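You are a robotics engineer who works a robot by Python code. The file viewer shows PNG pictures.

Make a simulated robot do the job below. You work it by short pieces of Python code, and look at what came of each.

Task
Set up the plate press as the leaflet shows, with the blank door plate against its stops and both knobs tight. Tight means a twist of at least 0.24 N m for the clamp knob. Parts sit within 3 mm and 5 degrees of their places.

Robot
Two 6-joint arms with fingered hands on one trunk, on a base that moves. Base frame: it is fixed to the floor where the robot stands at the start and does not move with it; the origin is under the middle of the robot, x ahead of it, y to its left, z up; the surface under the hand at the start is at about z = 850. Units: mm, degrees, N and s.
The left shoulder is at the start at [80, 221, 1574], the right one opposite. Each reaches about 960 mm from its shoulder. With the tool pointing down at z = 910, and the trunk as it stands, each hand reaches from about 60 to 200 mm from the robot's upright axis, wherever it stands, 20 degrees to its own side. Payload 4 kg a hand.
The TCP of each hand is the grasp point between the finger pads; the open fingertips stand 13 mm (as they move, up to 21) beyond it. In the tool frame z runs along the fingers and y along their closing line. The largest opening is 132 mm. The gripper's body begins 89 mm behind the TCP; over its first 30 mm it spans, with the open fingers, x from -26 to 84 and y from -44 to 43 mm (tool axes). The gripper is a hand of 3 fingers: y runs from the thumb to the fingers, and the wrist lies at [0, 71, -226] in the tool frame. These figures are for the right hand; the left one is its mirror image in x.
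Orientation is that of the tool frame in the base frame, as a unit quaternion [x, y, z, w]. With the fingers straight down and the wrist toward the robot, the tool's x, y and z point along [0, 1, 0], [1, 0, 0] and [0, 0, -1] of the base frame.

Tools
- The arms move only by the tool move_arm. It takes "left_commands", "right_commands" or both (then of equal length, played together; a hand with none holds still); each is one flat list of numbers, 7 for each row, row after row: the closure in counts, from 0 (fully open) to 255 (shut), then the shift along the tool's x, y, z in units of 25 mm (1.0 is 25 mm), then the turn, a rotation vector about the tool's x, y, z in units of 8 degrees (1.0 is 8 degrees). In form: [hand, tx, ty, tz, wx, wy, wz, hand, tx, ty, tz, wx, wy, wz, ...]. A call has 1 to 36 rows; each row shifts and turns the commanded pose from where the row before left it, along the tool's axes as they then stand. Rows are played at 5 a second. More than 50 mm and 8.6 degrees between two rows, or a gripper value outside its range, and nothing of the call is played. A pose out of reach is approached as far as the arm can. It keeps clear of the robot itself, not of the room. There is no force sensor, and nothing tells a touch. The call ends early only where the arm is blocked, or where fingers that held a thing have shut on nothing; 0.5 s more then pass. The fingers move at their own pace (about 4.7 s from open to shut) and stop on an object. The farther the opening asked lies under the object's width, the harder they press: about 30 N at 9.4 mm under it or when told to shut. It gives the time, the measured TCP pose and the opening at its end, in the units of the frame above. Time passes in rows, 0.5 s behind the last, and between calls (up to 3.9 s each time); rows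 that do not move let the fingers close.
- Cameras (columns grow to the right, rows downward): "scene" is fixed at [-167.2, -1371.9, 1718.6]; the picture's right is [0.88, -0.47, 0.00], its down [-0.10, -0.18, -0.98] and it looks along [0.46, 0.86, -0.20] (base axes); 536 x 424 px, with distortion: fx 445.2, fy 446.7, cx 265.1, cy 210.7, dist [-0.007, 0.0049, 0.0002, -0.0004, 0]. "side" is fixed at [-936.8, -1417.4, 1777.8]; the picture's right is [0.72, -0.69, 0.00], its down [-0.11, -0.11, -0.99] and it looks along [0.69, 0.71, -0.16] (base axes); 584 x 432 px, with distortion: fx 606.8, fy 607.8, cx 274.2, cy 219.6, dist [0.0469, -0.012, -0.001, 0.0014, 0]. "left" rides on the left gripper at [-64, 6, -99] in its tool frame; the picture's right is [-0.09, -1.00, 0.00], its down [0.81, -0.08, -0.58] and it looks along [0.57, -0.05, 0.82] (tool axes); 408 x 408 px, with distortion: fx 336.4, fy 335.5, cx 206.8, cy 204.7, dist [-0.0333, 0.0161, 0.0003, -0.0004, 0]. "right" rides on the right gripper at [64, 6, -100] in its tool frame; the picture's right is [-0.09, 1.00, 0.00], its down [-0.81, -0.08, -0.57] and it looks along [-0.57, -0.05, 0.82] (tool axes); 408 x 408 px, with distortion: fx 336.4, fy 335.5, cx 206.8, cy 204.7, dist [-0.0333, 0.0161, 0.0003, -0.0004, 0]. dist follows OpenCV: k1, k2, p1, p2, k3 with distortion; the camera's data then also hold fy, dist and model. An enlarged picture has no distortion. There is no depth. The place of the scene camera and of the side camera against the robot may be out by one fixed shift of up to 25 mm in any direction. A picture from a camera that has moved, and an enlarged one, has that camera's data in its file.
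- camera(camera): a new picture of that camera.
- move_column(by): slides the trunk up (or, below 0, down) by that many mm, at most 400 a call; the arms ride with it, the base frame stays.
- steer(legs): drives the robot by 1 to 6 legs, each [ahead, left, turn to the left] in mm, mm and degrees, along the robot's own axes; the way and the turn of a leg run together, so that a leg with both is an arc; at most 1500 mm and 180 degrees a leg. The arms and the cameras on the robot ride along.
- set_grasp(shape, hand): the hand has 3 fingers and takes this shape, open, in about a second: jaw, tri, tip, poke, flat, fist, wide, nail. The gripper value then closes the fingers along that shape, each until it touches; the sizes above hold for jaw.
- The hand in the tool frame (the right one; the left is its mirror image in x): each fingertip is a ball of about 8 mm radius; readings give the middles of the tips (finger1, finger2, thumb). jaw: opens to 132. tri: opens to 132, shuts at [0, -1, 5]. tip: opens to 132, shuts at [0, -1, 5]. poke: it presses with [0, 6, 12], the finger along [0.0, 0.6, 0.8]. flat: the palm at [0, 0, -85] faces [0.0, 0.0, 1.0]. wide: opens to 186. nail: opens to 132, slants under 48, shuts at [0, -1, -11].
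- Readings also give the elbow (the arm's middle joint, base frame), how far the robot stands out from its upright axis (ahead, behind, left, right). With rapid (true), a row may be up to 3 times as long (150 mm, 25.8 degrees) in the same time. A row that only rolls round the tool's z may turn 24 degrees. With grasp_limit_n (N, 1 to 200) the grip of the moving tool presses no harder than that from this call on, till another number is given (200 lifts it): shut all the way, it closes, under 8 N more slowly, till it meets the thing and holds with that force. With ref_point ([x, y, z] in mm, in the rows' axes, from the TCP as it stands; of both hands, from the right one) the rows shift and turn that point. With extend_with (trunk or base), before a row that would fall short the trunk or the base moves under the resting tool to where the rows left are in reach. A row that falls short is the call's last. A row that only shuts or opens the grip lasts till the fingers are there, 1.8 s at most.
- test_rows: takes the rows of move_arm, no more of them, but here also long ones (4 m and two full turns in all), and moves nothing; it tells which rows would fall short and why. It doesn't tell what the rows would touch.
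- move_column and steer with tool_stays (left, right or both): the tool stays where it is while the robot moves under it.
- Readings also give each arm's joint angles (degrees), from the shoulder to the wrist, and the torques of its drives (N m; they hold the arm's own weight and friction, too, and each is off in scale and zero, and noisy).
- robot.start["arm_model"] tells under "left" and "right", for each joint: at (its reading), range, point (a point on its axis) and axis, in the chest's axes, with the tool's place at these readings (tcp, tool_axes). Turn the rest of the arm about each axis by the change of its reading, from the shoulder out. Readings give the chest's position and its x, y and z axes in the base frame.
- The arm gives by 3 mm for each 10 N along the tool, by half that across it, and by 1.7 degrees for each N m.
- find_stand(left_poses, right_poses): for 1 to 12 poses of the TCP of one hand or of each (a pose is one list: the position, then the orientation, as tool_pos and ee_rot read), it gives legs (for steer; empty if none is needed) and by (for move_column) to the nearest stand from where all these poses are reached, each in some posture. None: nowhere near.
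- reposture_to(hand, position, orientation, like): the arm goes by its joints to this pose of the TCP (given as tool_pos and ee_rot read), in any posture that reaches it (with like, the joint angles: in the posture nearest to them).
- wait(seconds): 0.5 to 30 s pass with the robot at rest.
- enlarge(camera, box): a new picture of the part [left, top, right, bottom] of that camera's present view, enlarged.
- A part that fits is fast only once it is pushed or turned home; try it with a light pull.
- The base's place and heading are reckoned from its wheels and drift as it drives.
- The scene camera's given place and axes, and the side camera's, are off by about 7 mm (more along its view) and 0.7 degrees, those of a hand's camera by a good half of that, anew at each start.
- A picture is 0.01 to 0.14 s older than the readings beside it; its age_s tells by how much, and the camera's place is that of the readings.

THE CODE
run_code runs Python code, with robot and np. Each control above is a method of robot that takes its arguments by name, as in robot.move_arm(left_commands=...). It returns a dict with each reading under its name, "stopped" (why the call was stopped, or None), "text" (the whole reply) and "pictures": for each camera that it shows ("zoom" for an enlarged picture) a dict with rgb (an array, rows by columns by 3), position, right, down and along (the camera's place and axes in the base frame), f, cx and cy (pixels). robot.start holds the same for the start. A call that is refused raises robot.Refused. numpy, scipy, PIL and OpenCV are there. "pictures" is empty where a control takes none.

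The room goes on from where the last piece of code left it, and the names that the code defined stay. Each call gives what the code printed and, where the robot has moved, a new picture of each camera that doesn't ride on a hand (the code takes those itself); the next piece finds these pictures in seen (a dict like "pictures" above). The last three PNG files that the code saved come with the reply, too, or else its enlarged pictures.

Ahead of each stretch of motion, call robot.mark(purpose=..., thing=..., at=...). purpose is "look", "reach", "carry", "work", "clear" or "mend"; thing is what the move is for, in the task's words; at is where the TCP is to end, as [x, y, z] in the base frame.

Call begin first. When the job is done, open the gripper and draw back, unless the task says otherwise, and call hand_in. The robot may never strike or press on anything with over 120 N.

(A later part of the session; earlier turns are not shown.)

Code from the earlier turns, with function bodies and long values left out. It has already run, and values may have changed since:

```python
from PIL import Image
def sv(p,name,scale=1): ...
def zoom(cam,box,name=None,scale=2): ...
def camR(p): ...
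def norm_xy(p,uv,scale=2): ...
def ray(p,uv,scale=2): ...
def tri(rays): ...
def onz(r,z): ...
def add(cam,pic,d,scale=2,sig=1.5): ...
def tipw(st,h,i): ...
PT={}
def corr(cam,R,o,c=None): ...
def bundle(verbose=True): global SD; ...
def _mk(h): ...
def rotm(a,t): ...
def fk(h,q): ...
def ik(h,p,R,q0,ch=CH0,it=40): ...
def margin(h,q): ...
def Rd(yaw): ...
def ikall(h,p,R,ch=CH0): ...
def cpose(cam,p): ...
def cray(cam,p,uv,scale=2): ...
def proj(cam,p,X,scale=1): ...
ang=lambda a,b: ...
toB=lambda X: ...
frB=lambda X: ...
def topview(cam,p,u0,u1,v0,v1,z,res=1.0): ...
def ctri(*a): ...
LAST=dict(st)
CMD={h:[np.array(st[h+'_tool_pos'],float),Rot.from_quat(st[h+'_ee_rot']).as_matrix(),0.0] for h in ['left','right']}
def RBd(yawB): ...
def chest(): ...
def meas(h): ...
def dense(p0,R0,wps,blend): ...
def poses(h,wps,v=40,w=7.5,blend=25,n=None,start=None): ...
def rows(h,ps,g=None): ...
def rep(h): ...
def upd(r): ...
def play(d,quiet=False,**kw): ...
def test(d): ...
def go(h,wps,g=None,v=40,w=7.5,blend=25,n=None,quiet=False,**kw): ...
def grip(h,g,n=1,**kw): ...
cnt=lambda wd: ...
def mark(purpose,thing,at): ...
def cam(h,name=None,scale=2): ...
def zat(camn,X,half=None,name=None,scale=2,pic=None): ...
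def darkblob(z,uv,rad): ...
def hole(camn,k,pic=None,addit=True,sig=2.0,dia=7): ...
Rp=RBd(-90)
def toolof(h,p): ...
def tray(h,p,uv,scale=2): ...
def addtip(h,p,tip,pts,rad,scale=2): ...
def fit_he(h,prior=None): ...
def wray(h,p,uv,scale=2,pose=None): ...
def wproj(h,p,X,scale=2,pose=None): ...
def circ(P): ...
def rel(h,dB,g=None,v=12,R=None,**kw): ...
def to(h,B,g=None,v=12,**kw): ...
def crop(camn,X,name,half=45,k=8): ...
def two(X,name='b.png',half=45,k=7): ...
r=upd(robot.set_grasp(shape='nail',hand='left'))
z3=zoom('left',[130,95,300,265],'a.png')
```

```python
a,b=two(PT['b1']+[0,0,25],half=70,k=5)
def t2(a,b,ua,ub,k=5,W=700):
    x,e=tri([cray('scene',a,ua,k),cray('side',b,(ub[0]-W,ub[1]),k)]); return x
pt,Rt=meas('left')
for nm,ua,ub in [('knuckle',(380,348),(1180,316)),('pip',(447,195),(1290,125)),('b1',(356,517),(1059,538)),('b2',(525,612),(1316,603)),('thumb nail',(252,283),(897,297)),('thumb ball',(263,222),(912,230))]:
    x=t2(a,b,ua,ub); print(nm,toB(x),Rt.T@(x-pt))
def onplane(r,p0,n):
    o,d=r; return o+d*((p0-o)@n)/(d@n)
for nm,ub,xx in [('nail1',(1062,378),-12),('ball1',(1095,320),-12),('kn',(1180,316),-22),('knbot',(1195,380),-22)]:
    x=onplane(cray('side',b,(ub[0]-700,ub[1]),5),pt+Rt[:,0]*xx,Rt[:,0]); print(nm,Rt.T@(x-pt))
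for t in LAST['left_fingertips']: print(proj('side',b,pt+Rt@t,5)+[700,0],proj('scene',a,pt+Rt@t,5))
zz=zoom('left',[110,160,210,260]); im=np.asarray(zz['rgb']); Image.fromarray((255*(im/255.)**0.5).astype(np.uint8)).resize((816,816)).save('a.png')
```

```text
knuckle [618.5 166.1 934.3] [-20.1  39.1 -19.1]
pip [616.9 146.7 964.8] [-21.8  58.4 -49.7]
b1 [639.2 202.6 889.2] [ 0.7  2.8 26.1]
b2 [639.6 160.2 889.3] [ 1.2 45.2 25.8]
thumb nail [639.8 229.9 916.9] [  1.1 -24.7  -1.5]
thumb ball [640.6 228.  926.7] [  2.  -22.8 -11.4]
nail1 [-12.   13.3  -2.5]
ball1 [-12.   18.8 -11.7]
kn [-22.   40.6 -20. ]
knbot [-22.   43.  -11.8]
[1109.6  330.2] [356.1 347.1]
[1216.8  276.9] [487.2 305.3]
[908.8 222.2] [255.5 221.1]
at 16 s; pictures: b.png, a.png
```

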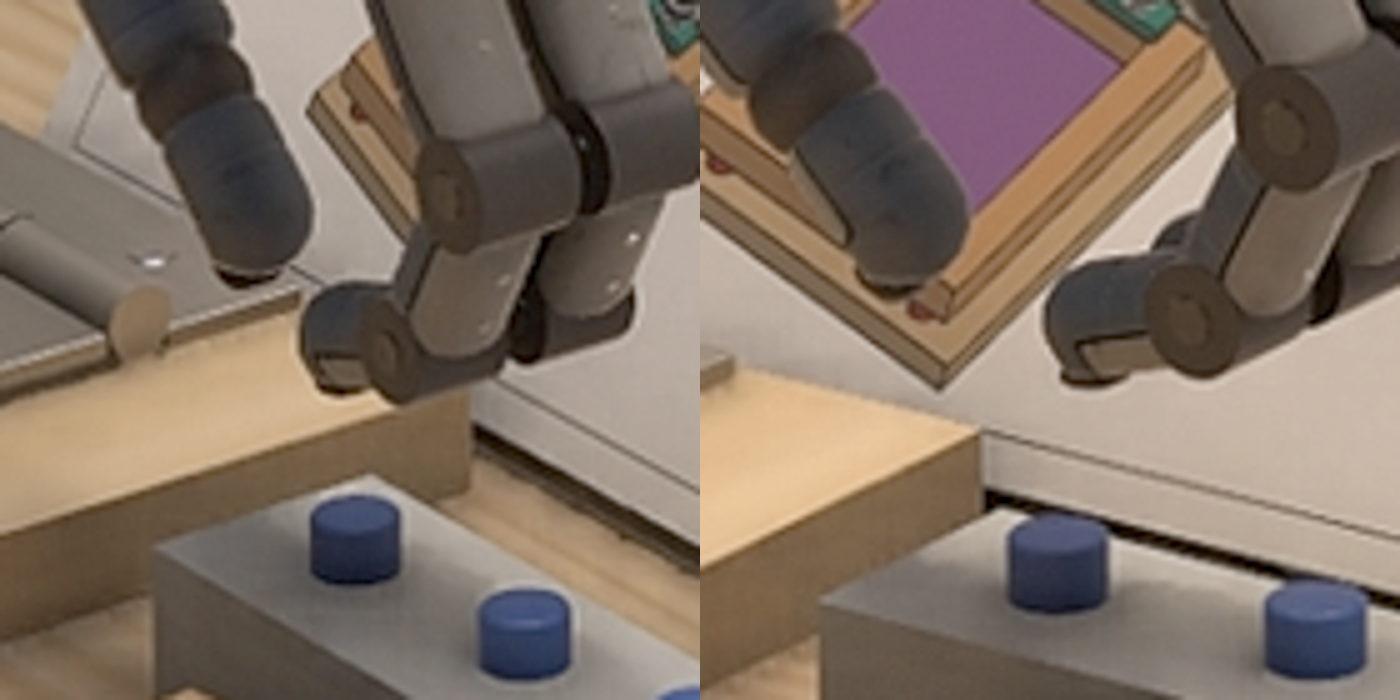

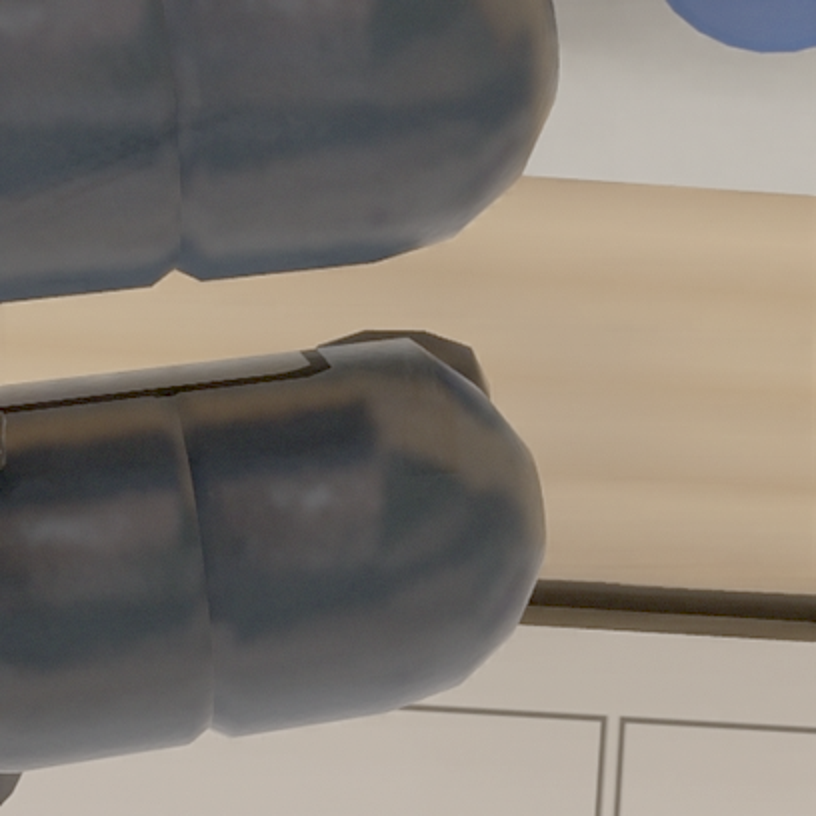

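```python
c,d=circ([onz(wray('left',z3,uv),888.3) for uv in [(282,272),(438,272),(360,344),(303,320),(417,320)]]); print(toB(c),d, meas('left')[1].T@(c-meas('left')[0]))
mark('reach','blue stop',frB([639.7,204.6,878]))
to('left',[toB(c)[0],toB(c)[1]+3,878],cnt(18),v=14)
grip('left',255,1,grasp_limit_n=5)
def hz(h,name='a.png',box=None):
    z=zoom(h,box or ([130,105,300,275] if h=='left' else [110,105,280,275])); im=np.asarray(z['rgb'])
    Image.fromarray((255*(im/255.)**0.65).astype(np.uint8)).resize((816,816),Image.LANCZOS).save(name); return z
z3=hz('left')
two(PT['b1']);
```

```text
[639.8 201.1 888.3] 13.871253965172329 [ 1.4  4.3 27. ]
left t 17.1 B [640.2 205.3 878.4] err [-1.5 -0.3  1.1] rot [0.25, 0.21, -0.1] w 17.1 stop None
    tips [[-11.6, 15.7, -10.9], [11.1, 15.5, -10.6], [0.2, -16.8, -12.3]] q [3.8, 28.6, 0.0, 40.7, -40.8, -79.0, -70.8] tq [-1.9, 17.29, -0.99, 7.24, -0.49, -0.08, 0.12] ch [4.3, 0.6, 1573.4]
left t 18.2 B [639.9 205.4 878.1] err [-1.8 -0.3  0.8] rot [0.38, 0.31, -0.1] w 4.6 stop None
    tips [[-12.6, 10.8, -10.0], [11.9, 10.7, -11.3], [0.4, -10.9, -11.4]] q [3.8, 28.6, 0.0, 40.7, -40.7, -79.0, -70.8] tq [-1.52, 17.15, -0.73, 7.13, -0.33, -0.07, 0.03] ch [4.3, 0.6, 1573.4]
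at 18 s; pictures: scene, side, a.png, b.png
```

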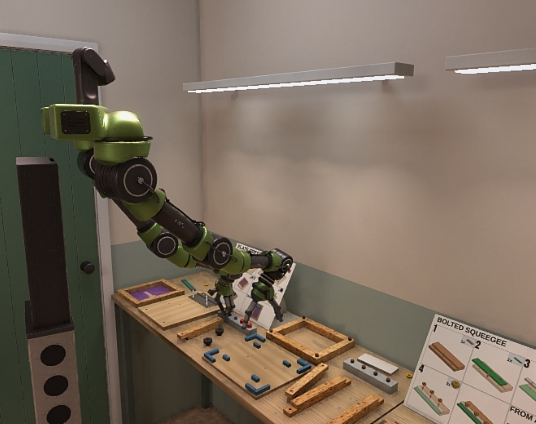

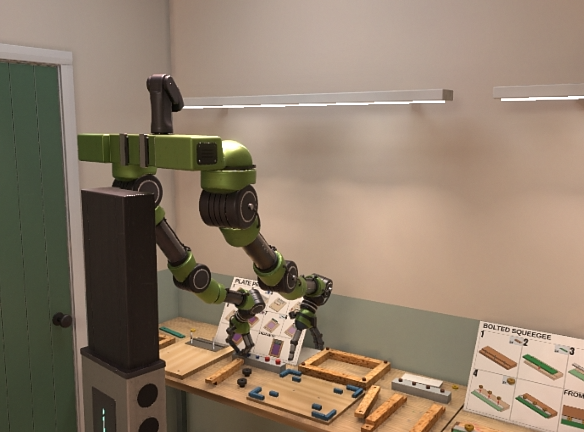

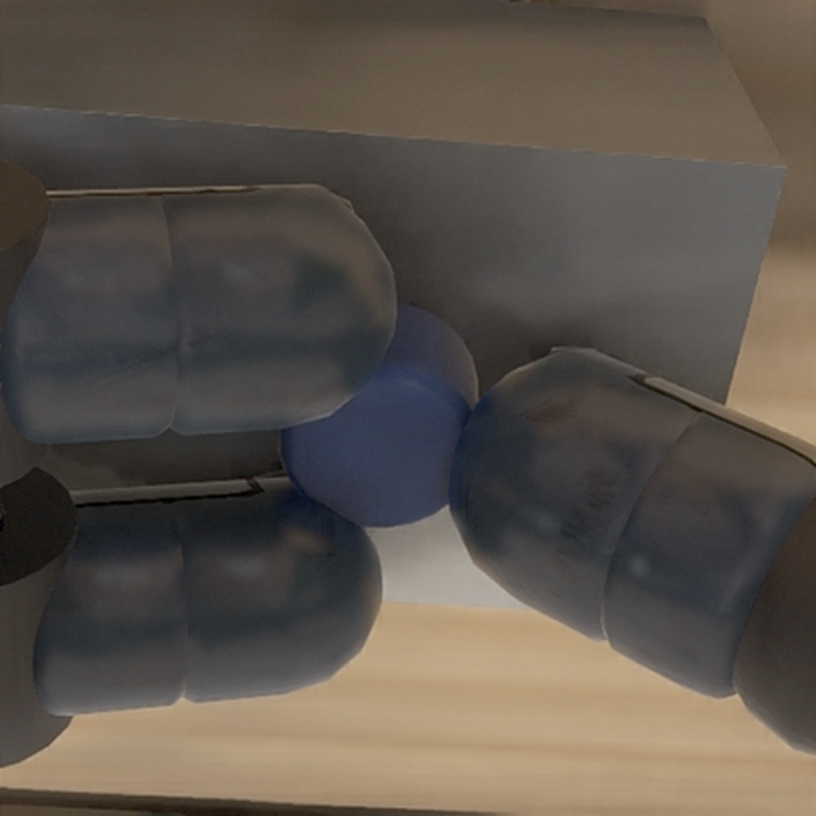

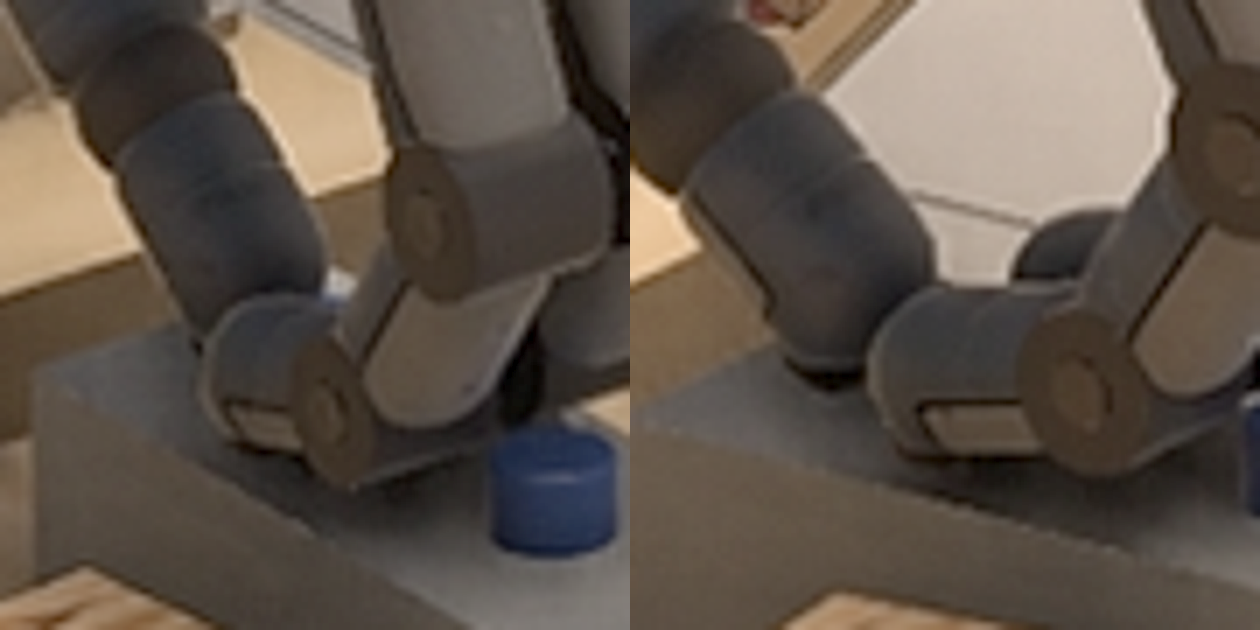

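```python
mark('carry','blue stop',PT['A'])
rel('left',[0,0,28],v=8)
z3=hz('left')
a,b=two(PT['b1']+[0,0,15]);
```

```text
left t 19.6 B [642.1 204.7 904.9] err [ 0.4 -0.9 -0.4] rot [0.25, 0.21, -0.1] w 4.4 stop None
    tips [[-12.6, 10.8, -10.0], [11.9, 10.7, -11.3], [0.4, -10.9, -11.4]] q [3.8, 25.7, 0.0, 50.4, -40.1, -84.1, -75.3] tq [-1.59, 16.26, -1.66, 8.11, -0.46, -0.25, -0.07] ch [4.3, 0.6, 1573.4]
at 20 s; pictures: scene, side, a.png, b.png
```

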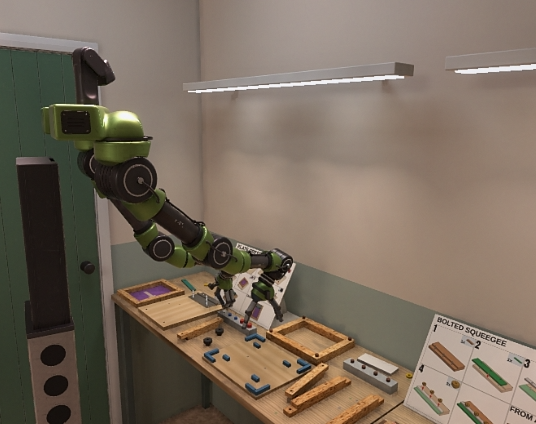

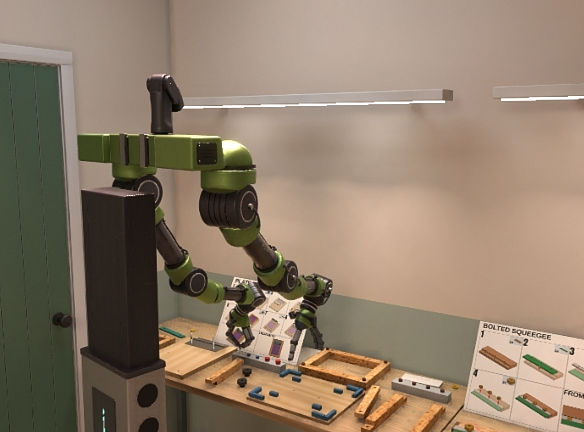

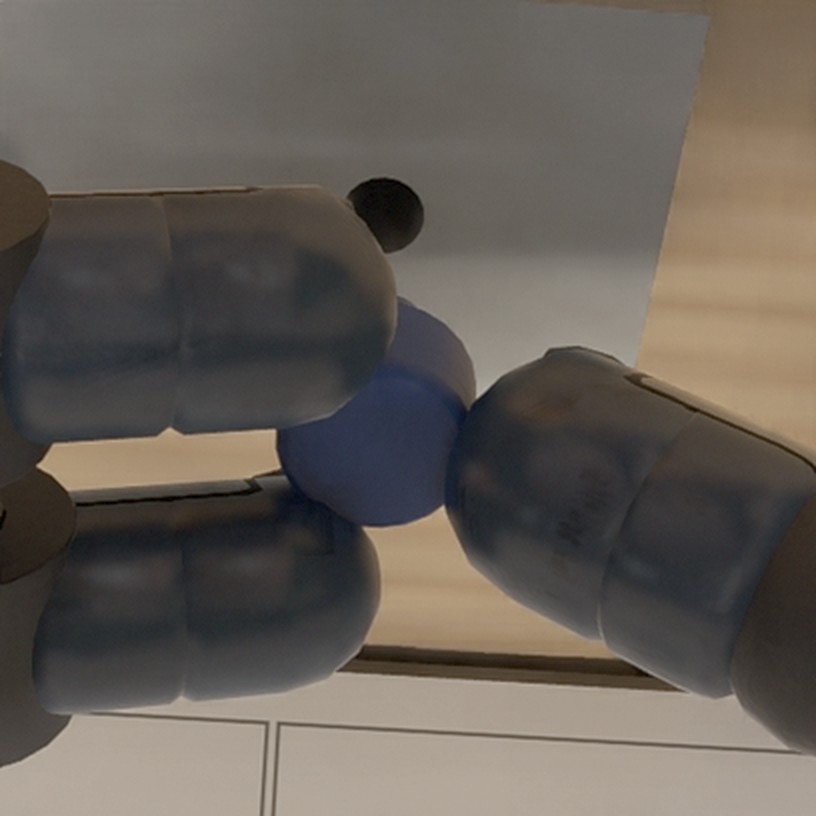

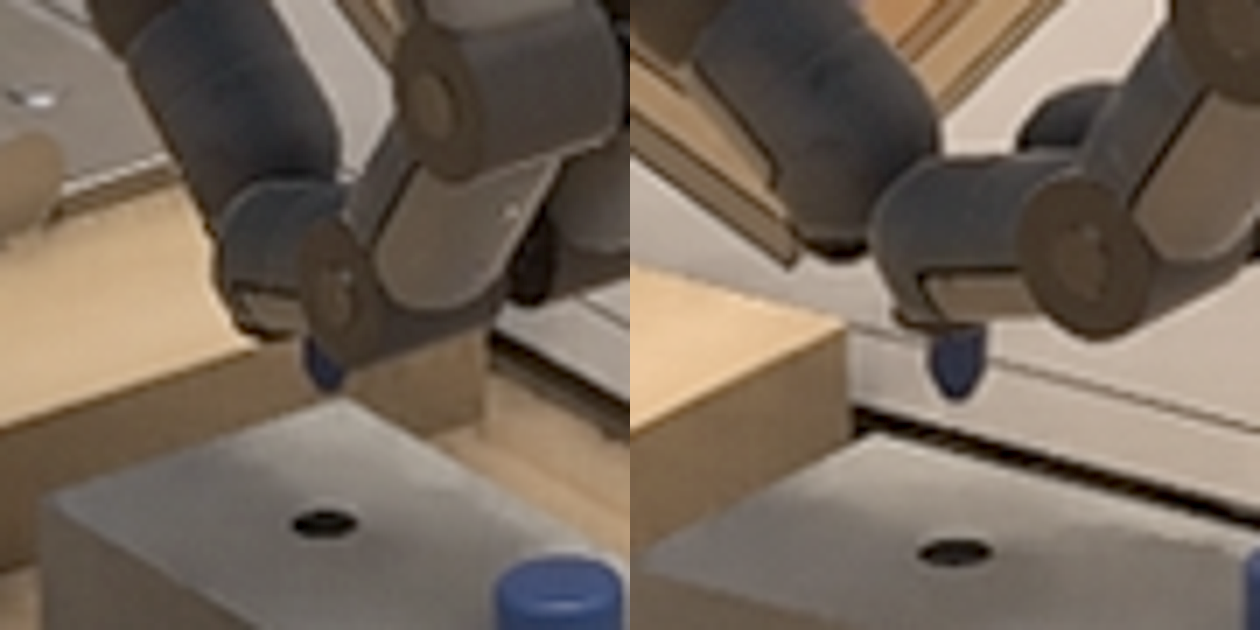

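```python
pt,Rt=meas('left')
tip=t2(a,b,(330,388),(955,397),7,630); hl=t2(a,b,(324,524),(955,552),7,630)
print(toB(tip),toB(hl),Rt.T@(tip-pt)); TIP=Rt.T@(tip-pt)
print('rack hole by hand cam',toB(onz(wray('left',z3,(385,215)),880.5)))
tg=PT['A']+[0,0,14]-Rp@TIP
go('left',[(frB([570,275,912]),None),(tg,None)],v=35,blend=50)
z3=hz('left')
a,b=two(PT['A']+[0,0,15]);
```

```text
[641.2 204.1 896.1] [639.4 202.9 881.5] [-0.9  0.7  8.8]
rack hole by hand cam [640.8 202.5 880.5]
left t 22.0 B [509.8 469.2 892.5] err [-2.  -1.3  1. ] rot [0.14, 0.22, -0.1] w 4.4 stop None
    tips [[-12.6, 10.8, -10.0], [11.9, 10.7, -11.3], [0.4, -10.9, -11.4]] q [38.4, 9.7, 0.0, 71.4, -39.0, -65.8, -105.4] tq [-1.48, 12.73, -0.96, 7.57, -0.45, 0.24, 0.17] ch [3.5, 1.5, 1572.5]
at 22 s; pictures: scene, side, a.png, b.png
```

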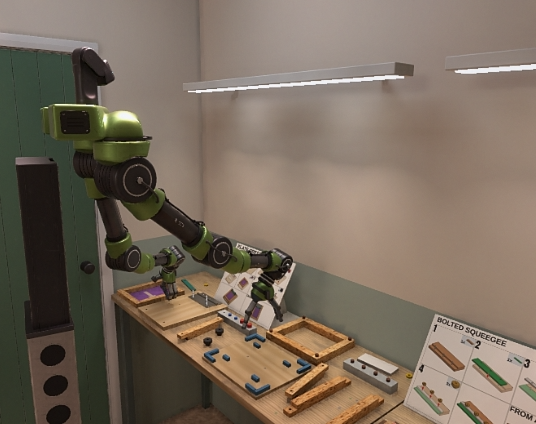

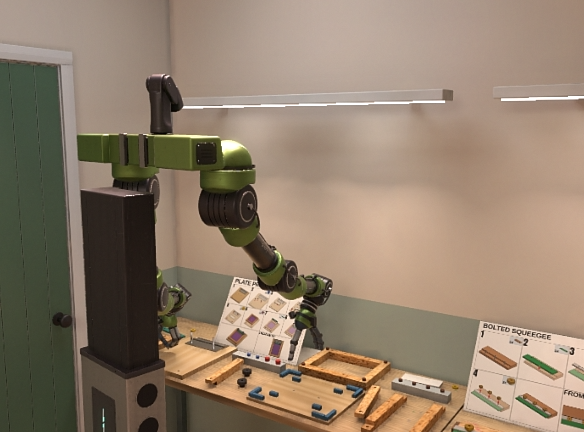

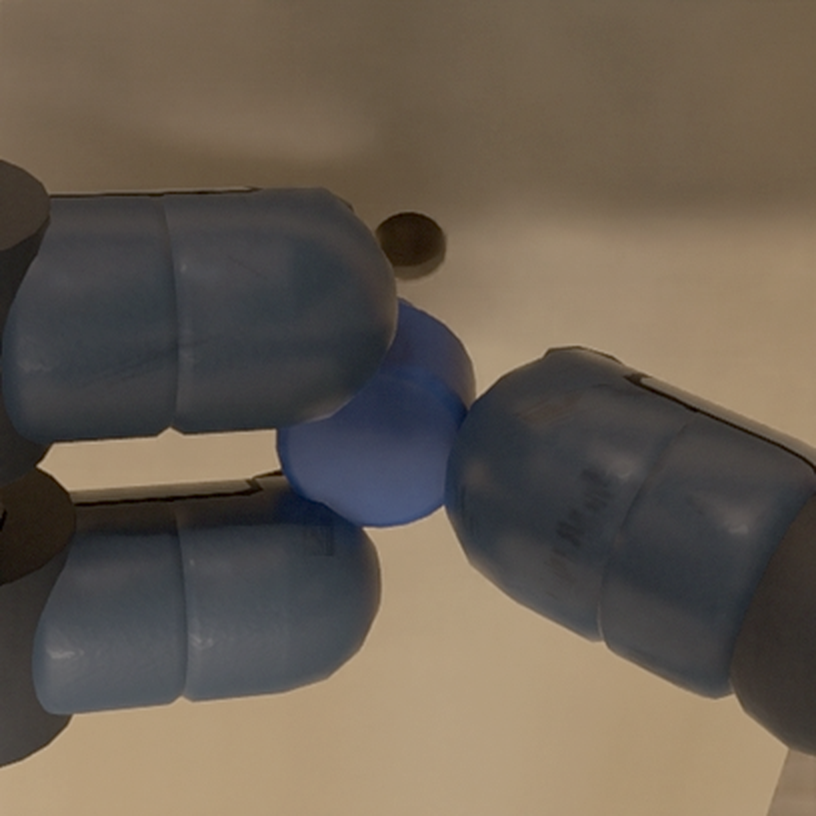

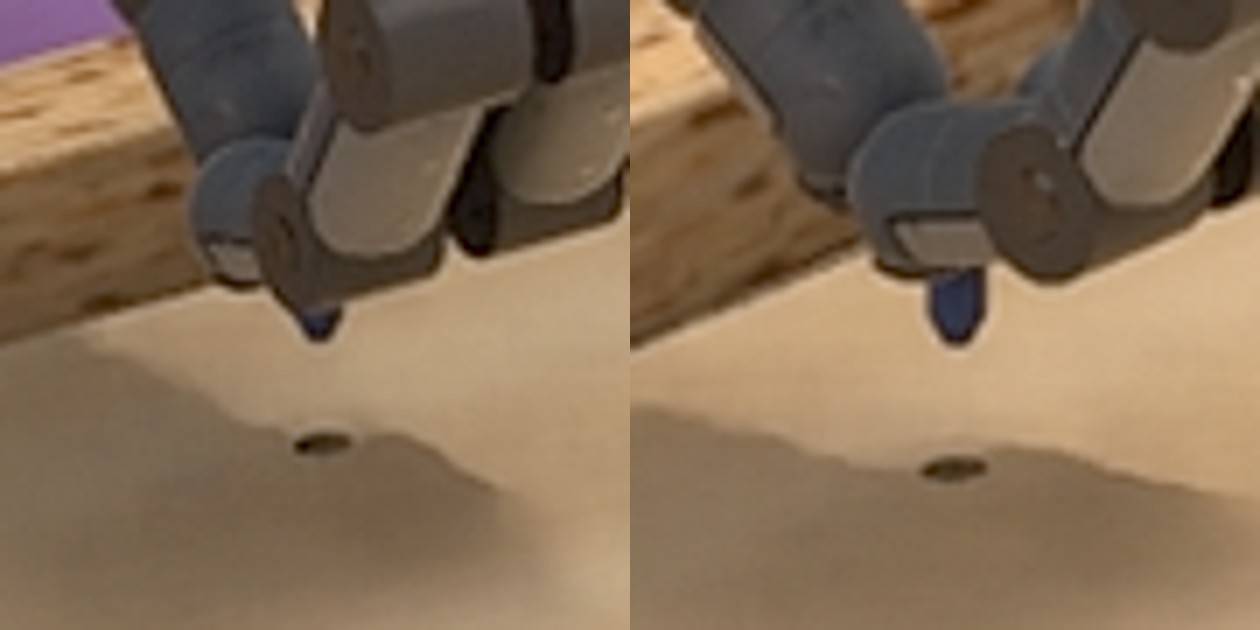

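```python
pt,Rt=meas('left')
tip=t2(a,b,(319,338),(957,343),7,630); hl=t2(a,b,(322,443),(953,468),7,630)
print(toB(tip),toB(hl),toB(hl-tip),Rt.T@(tip-pt),Rt.T@(hl-pt))
for zz in (867,868,869):
    x=onz(wray('left',z3,(411,246)),zz); print('hole',toB(x),Rt.T@(x-pt))
def tcirc(h,p,pts,dia,scale=2):
    rs=[tray(h,p,uv,scale) for uv in pts]; o=rs[0][0]
    c,d=circ([onz(r,0) for r in rs]); return o+(c-o)*dia/d
print('top',tcirc('left',z3,[(276,440),(378,527),(300,495),(440,507),(330,516),(415,521)],14))
for zz in (-11,-10,-9): print(circ([onz(tray('left',z3,uv),zz) for uv in [(276,440),(378,527),(300,495),(440,507),(330,516),(415,521),(475,425)]]))
for zz in (-2,): print([onz(tray('left',z3,uv),zz) for uv in [(400,300),(440,320),(465,353),(475,390)]])
```

```text
[509.3 467.5 882.5] [510.2 469.4 869.1] [  0.8   1.8 -13.4] [-0.4  1.7 10. ] [ 0.4 -0.1 23.4]
hole [511.8 469.6 867. ] [ 2.1 -0.3 25.5]
hole [511.3 469.5 868. ] [ 1.6 -0.2 24.5]
hole [510.8 469.5 869. ] [ 1.1 -0.2 23.5]
top [ -0.9   3.3 -10.9]
(array([ -0.9,   3.3, -11. ]), np.float64(13.849830803332555))
(array([ -0.3,   3.2, -10. ]), np.float64(14.00135211137466))
(array([ 0.4,  3.2, -9. ]), np.float64(14.152873419416785))
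[array([-7.5,  2.2, -2. ]), array([-6.2, -0.8, -2. ]), array([-3.6, -2.9, -2. ]), array([-0.5, -4.1, -2. ])]
at 22 s; pictures: none, as the robot has not moved
```

```python
T=np.array([511.2,471.4])
mark('carry','blue stop',frB([*T,866]))
to('left',[*T,880],v=8)
to('left',[*T,866],v=4)
z3=hz('left')
a,b=two(PT['A']+[0,0,5]);
```

```text
left t 23.2 B [511.3 471.2 880. ] err [-1.9 -1.5  1. ] rot [0.25, 0.21, -0.1] w 4.4 stop None
    tips [[-12.6, 10.8, -10.0], [11.9, 10.7, -11.3], [0.4, -10.9, -11.4]] q [38.5, 10.7, 0.0, 67.9, -39.8, -63.9, -103.8] tq [-2.25, 11.75, -0.38, 7.36, -0.51, 0.11, 0.02] ch [3.6, 1.4, 1572.5]
left t 24.5 B [510.7 471.7 866.7] err [-2.4 -1.2  1.7] rot [0.25, 0.21, -0.1] w 4.5 stop None
    tips [[-12.6, 10.8, -10.0], [11.9, 10.7, -11.3], [0.4, -10.9, -11.4]] q [38.5, 11.6, 0.0, 64.3, -40.7, -61.8, -101.9] tq [-1.45, 12.71, -0.84, 7.2, -0.24, 0.29, 0.16] ch [3.2, 1.2, 1572.5]
at 24 s; pictures: scene, side, a.png, b.png
```

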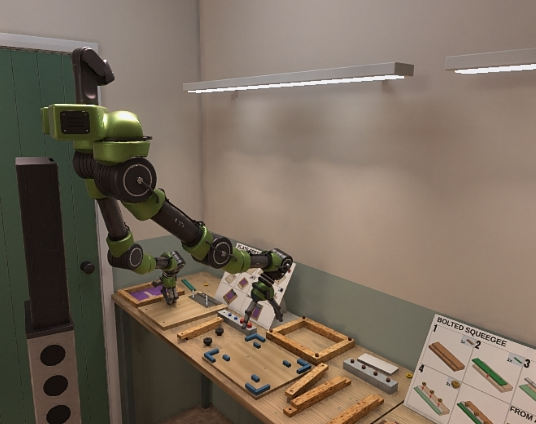

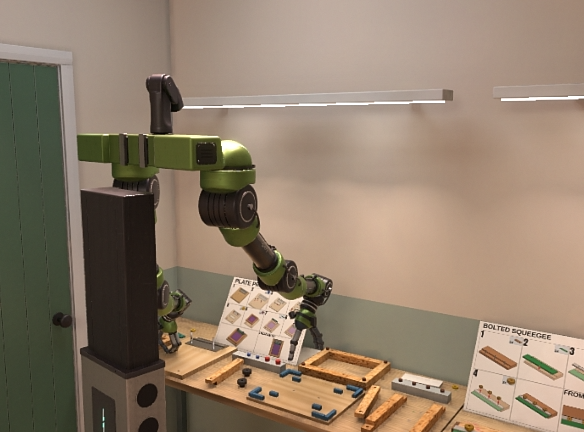

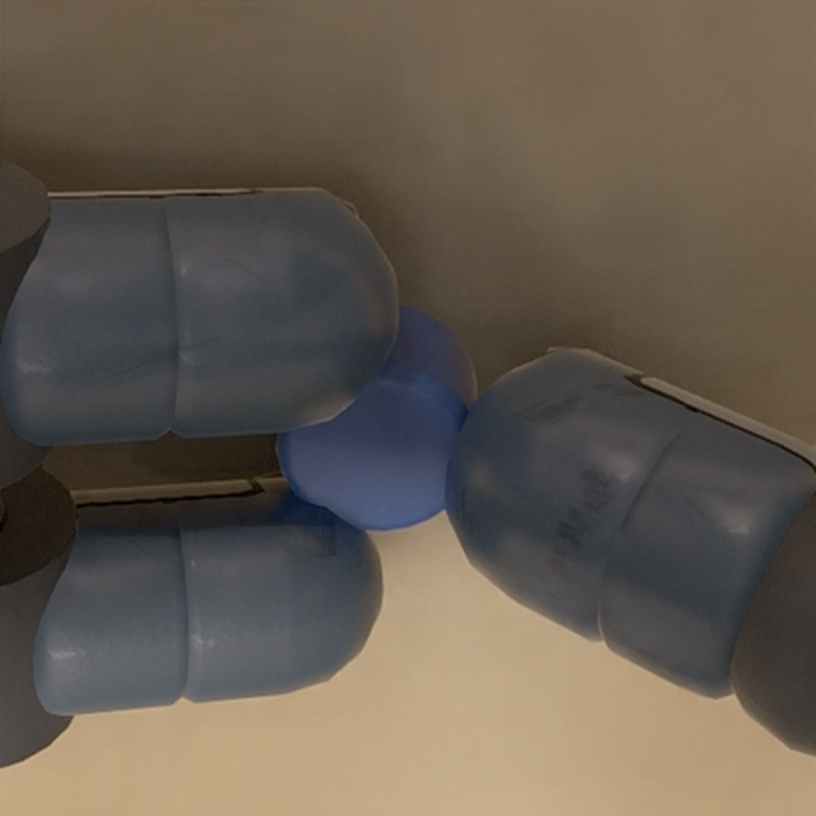

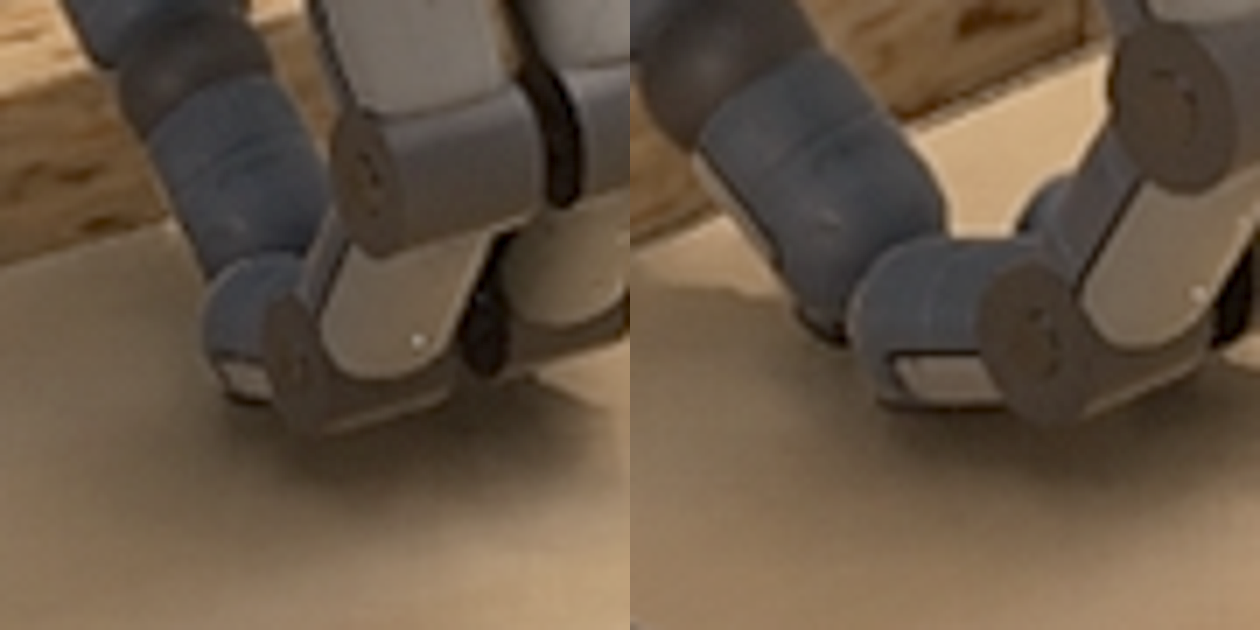

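```python
mark('work','blue stop',frB([*T,865]))
rel('left',[0,0,-3],v=3)
z3=hz('left','a.png')
rel('left',[0,0,7],v=4)
z4=hz('left','c.png')
a,b=two(PT['A']+[0,0,5]);
```

```text
left t 25.1 B [511.5 473.2 865.8] err [-1.6  0.2  3.8] rot [0.25, 0.21, -0.1] w 4.9 stop None
    tips [[-12.6, 10.8, -10.0], [12.4, 8.9, -11.2], [0.4, -10.9, -11.4]] q [38.6, 11.8, 0.0, 63.7, -40.8, -61.5, -101.7] tq [-3.01, 11.84, -0.87, 5.75, 0.16, 0.54, 0.34] ch [2.9, 2.3, 1573.9]
left t 26.5 B [511.4 471.7 870.1] err [-1.7 -1.3  1.1] rot [0.25, 0.21, -0.1] w 3.1 stop None
    tips [[-11.9, 10.1, -11.7], [11.7, 8.1, -12.5], [0.2, -10.7, -11.2]] q [38.6, 11.3, 0.0, 65.3, -40.4, -62.3, -102.5] tq [-2.12, 14.51, -1.48, 7.5, -0.16, 0.29, 0.26] ch [4.2, 1.2, 1573.4]
at 27 s; pictures: scene, side, a.png, c.png, b.png
```

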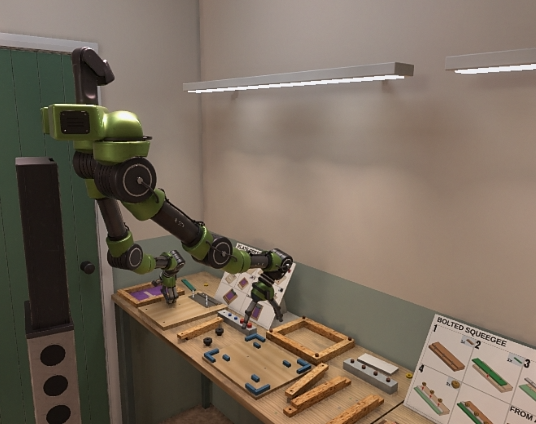

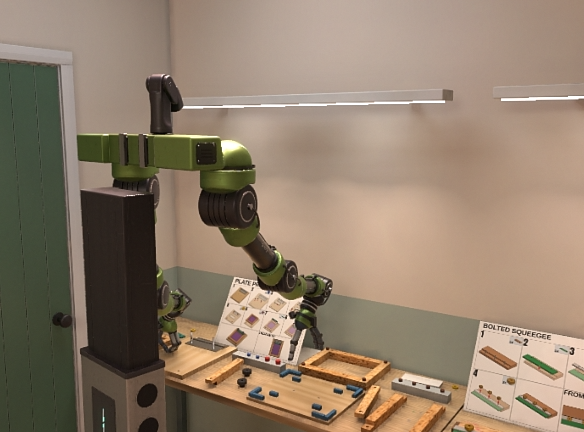

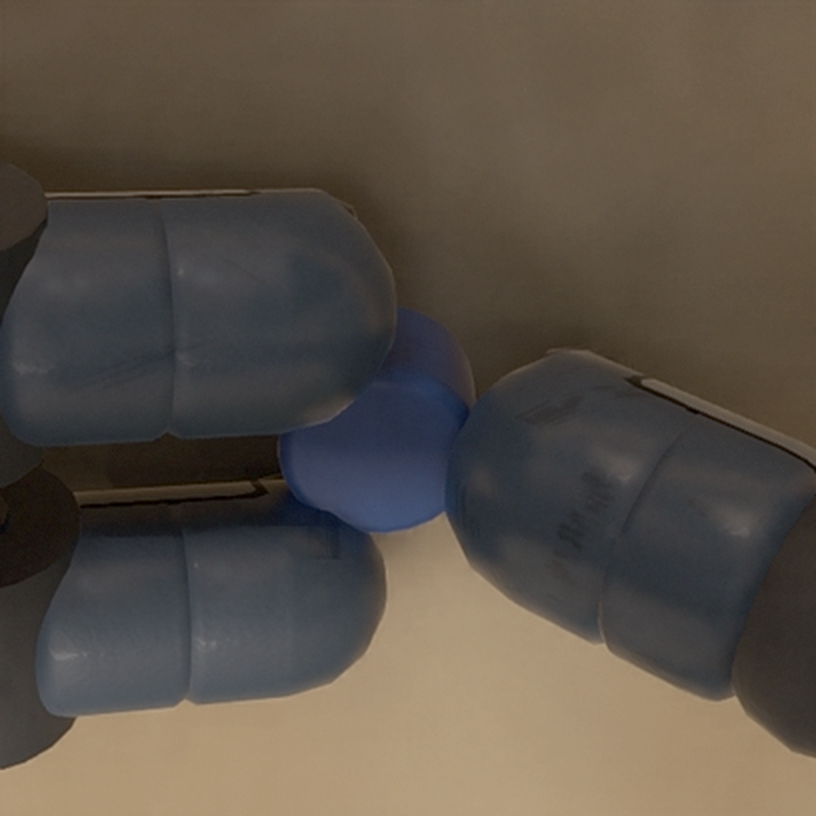

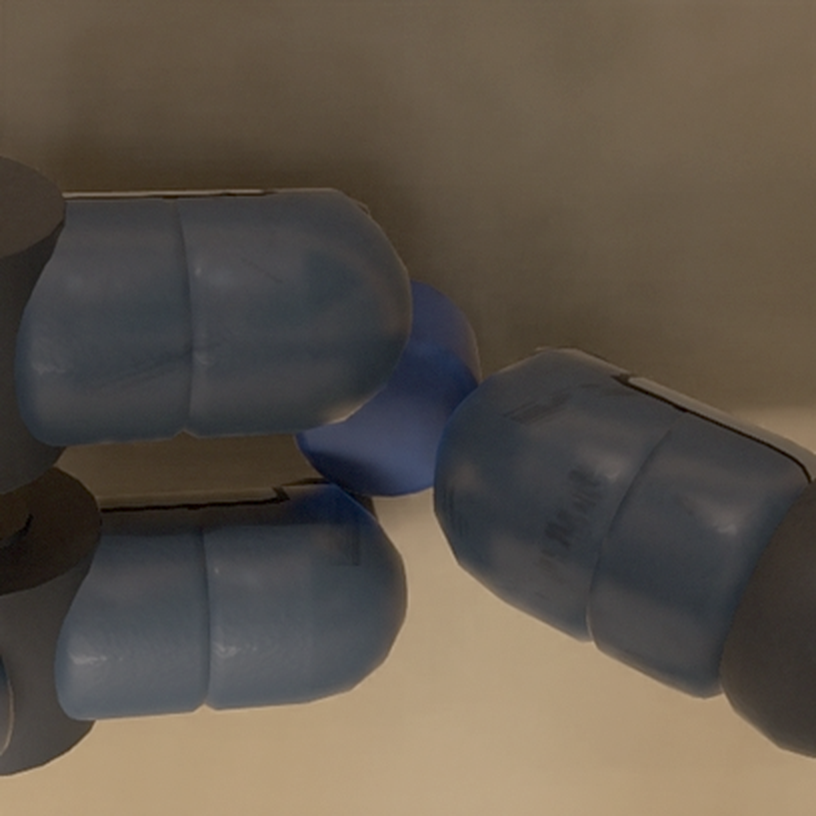

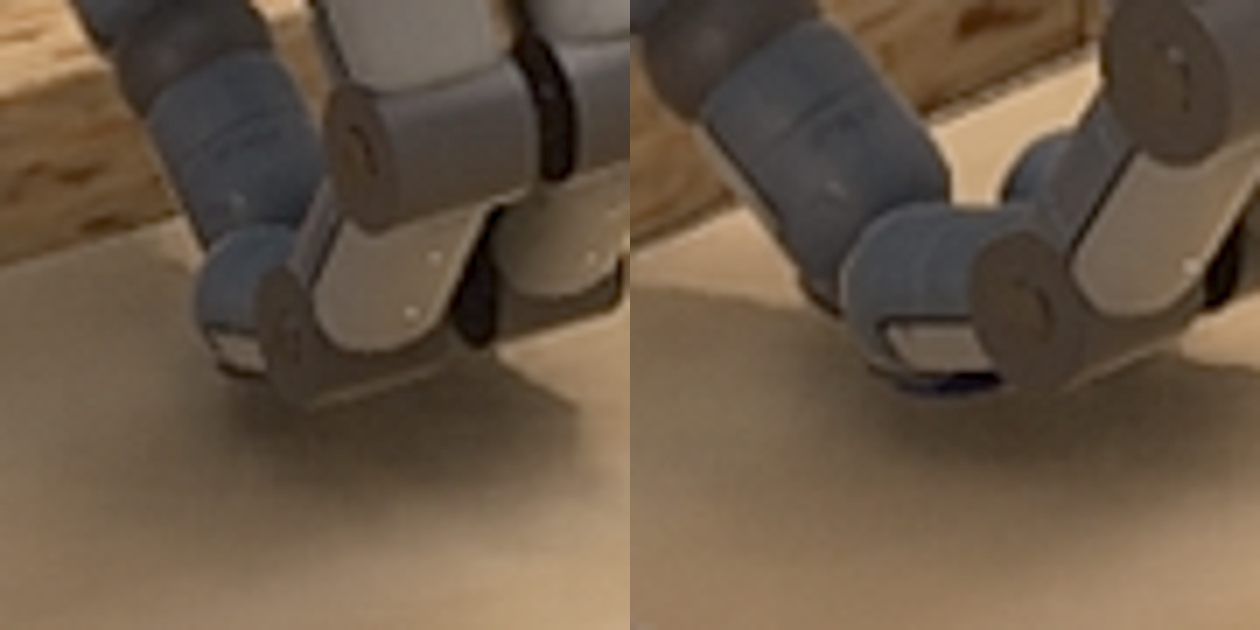

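```python
def off(h): return CMD[h][0]-meas(h)[0]
mark('clear','blue stop',frB([*T,900]))
grip('left',cnt(19),1,quiet=True)
B2=toB(PT['b2']); 
mark('reach','blue stop',frB([B2[0],B2[1]+2,878]))
go('left',[(CMD['left'][0]+[0,0,32],None),(frB([570,270,915]),None),(frB([B2[0]+1.5,B2[1]+2.5,902]),None)],v=40,blend=30)
z3=hz('left')
a,b=two(PT['A']+[0,0,5],half=30,k=10)
```

```text
left t 30.2 B [640.8 161.9 901.6] err [-0.5 -1.1 -0.4] rot [0.38, 0.31, -0.1] w 18.6 stop None
    tips [[-11.8, 16.3, -12.2], [12.4, 17.1, -11.1], [0.3, -19.6, -12.2]] q [-0.8, 27.8, 0.0, 46.3, -39.4, -85.5, -70.6] tq [-1.59, 18.07, -0.83, 7.05, -0.35, -0.07, 0.15] ch [5.9, 1.3, 1573.1]
at 30 s; pictures: scene, side, a.png, b.png
```

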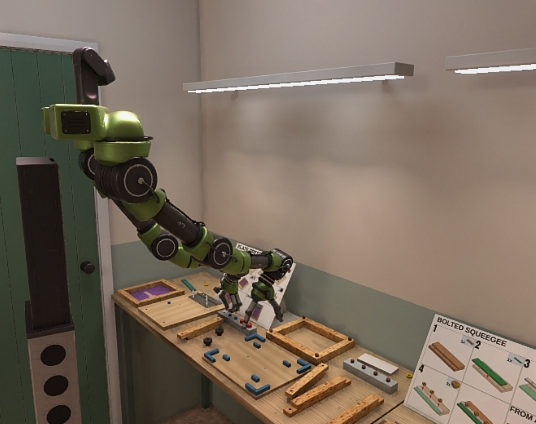

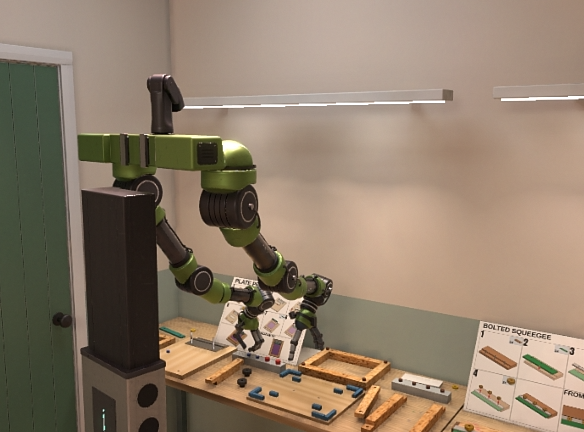

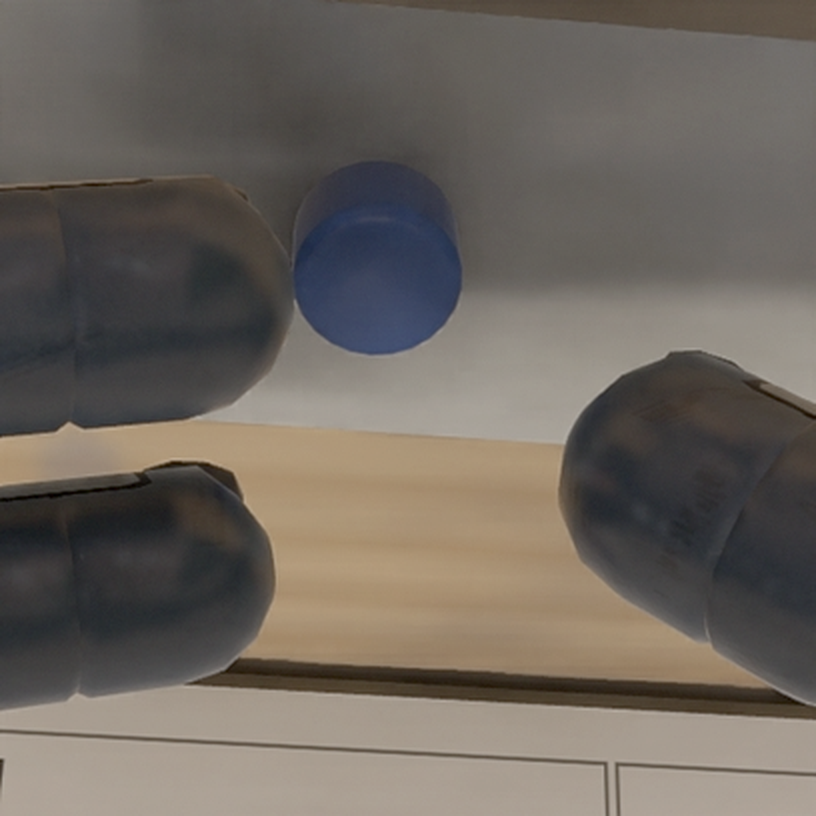

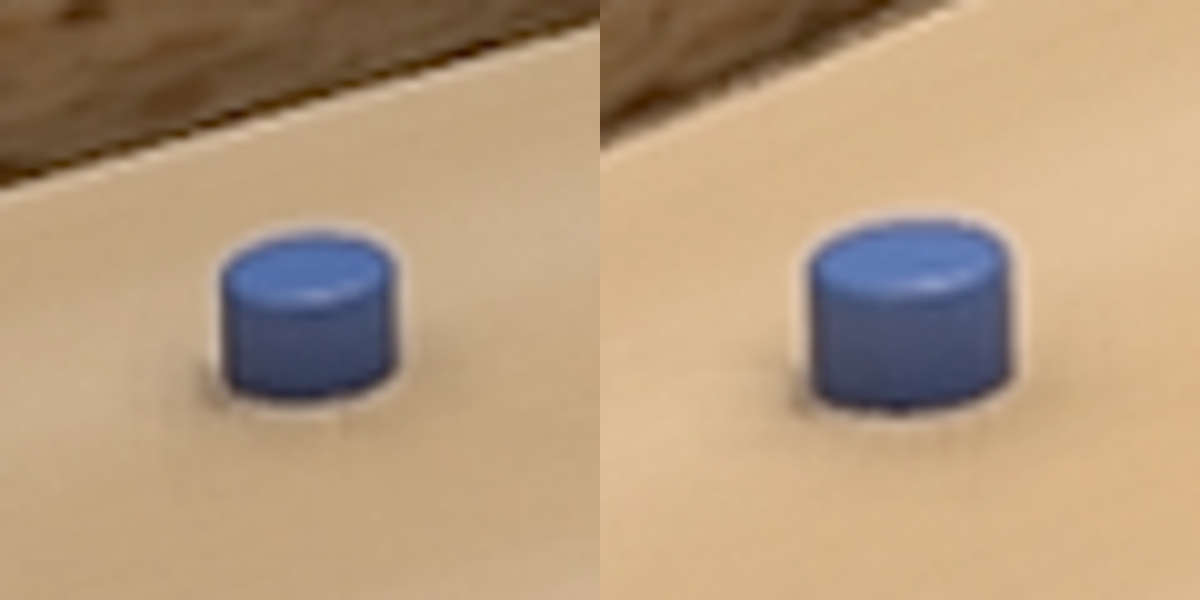

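```python
print('A top',toB(t2(a,b,(309,268),(910,258),10,600)))
c,d=circ([onz(wray('left',z3,uv),888.3) for uv in [(294,278),(462,278),(378,354),(318,331),(438,331)]]); print(toB(c),d, meas('left')[1].T@(c-meas('left')[0]))
to('left',[toB(c)[0],toB(c)[1]+3,877.3],cnt(16),v=12)
grip('left',255,1,grasp_limit_n=5)
hz('left','c.png')
mark('carry','blue stop',PT['B'])
rel('left',[0,0,24],v=8)
assert LAST['left_gripper_width']>3.5
Bh=toB(PT['B'])
go('left',[(frB([572,260,912]),None),(frB([Bh[0]+2.5,Bh[1]+3.3,890]),None)],v=35,blend=50)
z3=hz('left')
a,b=two(PT['B']+[0,0,15]);
```

```text
A top [510.5 469.5 877.7]
[640.  159.  888.3] 13.676905139971325 [-0.7  3.  13.3]
left t 31.6 B [640.  162.5 878.4] err [-0.5 -0.5  0.7] rot [0.36, 0.19, -0.1] w 16.7 stop None
    tips [[-11.7, 15.7, -10.7], [12.2, 15.8, -11.4], [-0.6, -17.4, -11.4]] q [-0.8, 30.9, 0.0, 36.7, -39.9, -80.4, -66.3] tq [-1.9, 16.44, -1.09, 5.86, -0.22, -0.28, 0.07] ch [5.5, 1.4, 1573.1]
left t 32.9 B [639.5 160.3 877.8] err [-1.1 -2.8  0.1] rot [0.36, 0.19, -0.1] w 5.0 stop None
    tips [[-11.8, 9.6, -11.0], [12.0, 10.2, -10.7], [-0.3, -10.6, -12.7]] q [-0.8, 30.8, 0.0, 36.7, -39.9, -80.4, -66.4] tq [-1.51, 17.62, -1.07, 6.65, -0.21, 0.08, 0.15] ch [5.8, 1.7, 1573.1]
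left t 34.3 B [641.2 161.  903. ] err [ 0.7 -2.1  1.3] rot [0.25, 0.21, -0.1] w 4.6 stop None
    tips [[-11.8, 9.6, -11.0], [12.0, 10.2, -10.7], [0.0, -11.1, -11.9]] q [-0.9, 27.6, 0.0, 46.8, -39.3, -85.7, -70.7] tq [-1.26, 16.98, -0.89, 7.21, -0.39, -0.19, -0.01] ch [5.9, 1.5, 1573.1]
left t 36.9 B [548.2 436.  892. ] err [ 0.5 -0.6  2. ] rot [0.14, 0.22, -0.1] w 4.5 stop None
    tips [[-11.8, 9.6, -11.0], [12.0, 10.2, -10.7], [0.0, -11.1, -11.9]] q [32.5, 13.4, 0.0, 66.3, -40.3, -68.5, -99.7] tq [-1.07, 14.36, -1.28, 7.3, -0.49, 0.1, 0.13] ch [4.4, 2.1, 1573.5]
at 37 s; pictures: scene, side, c.png, a.png, b.png
```

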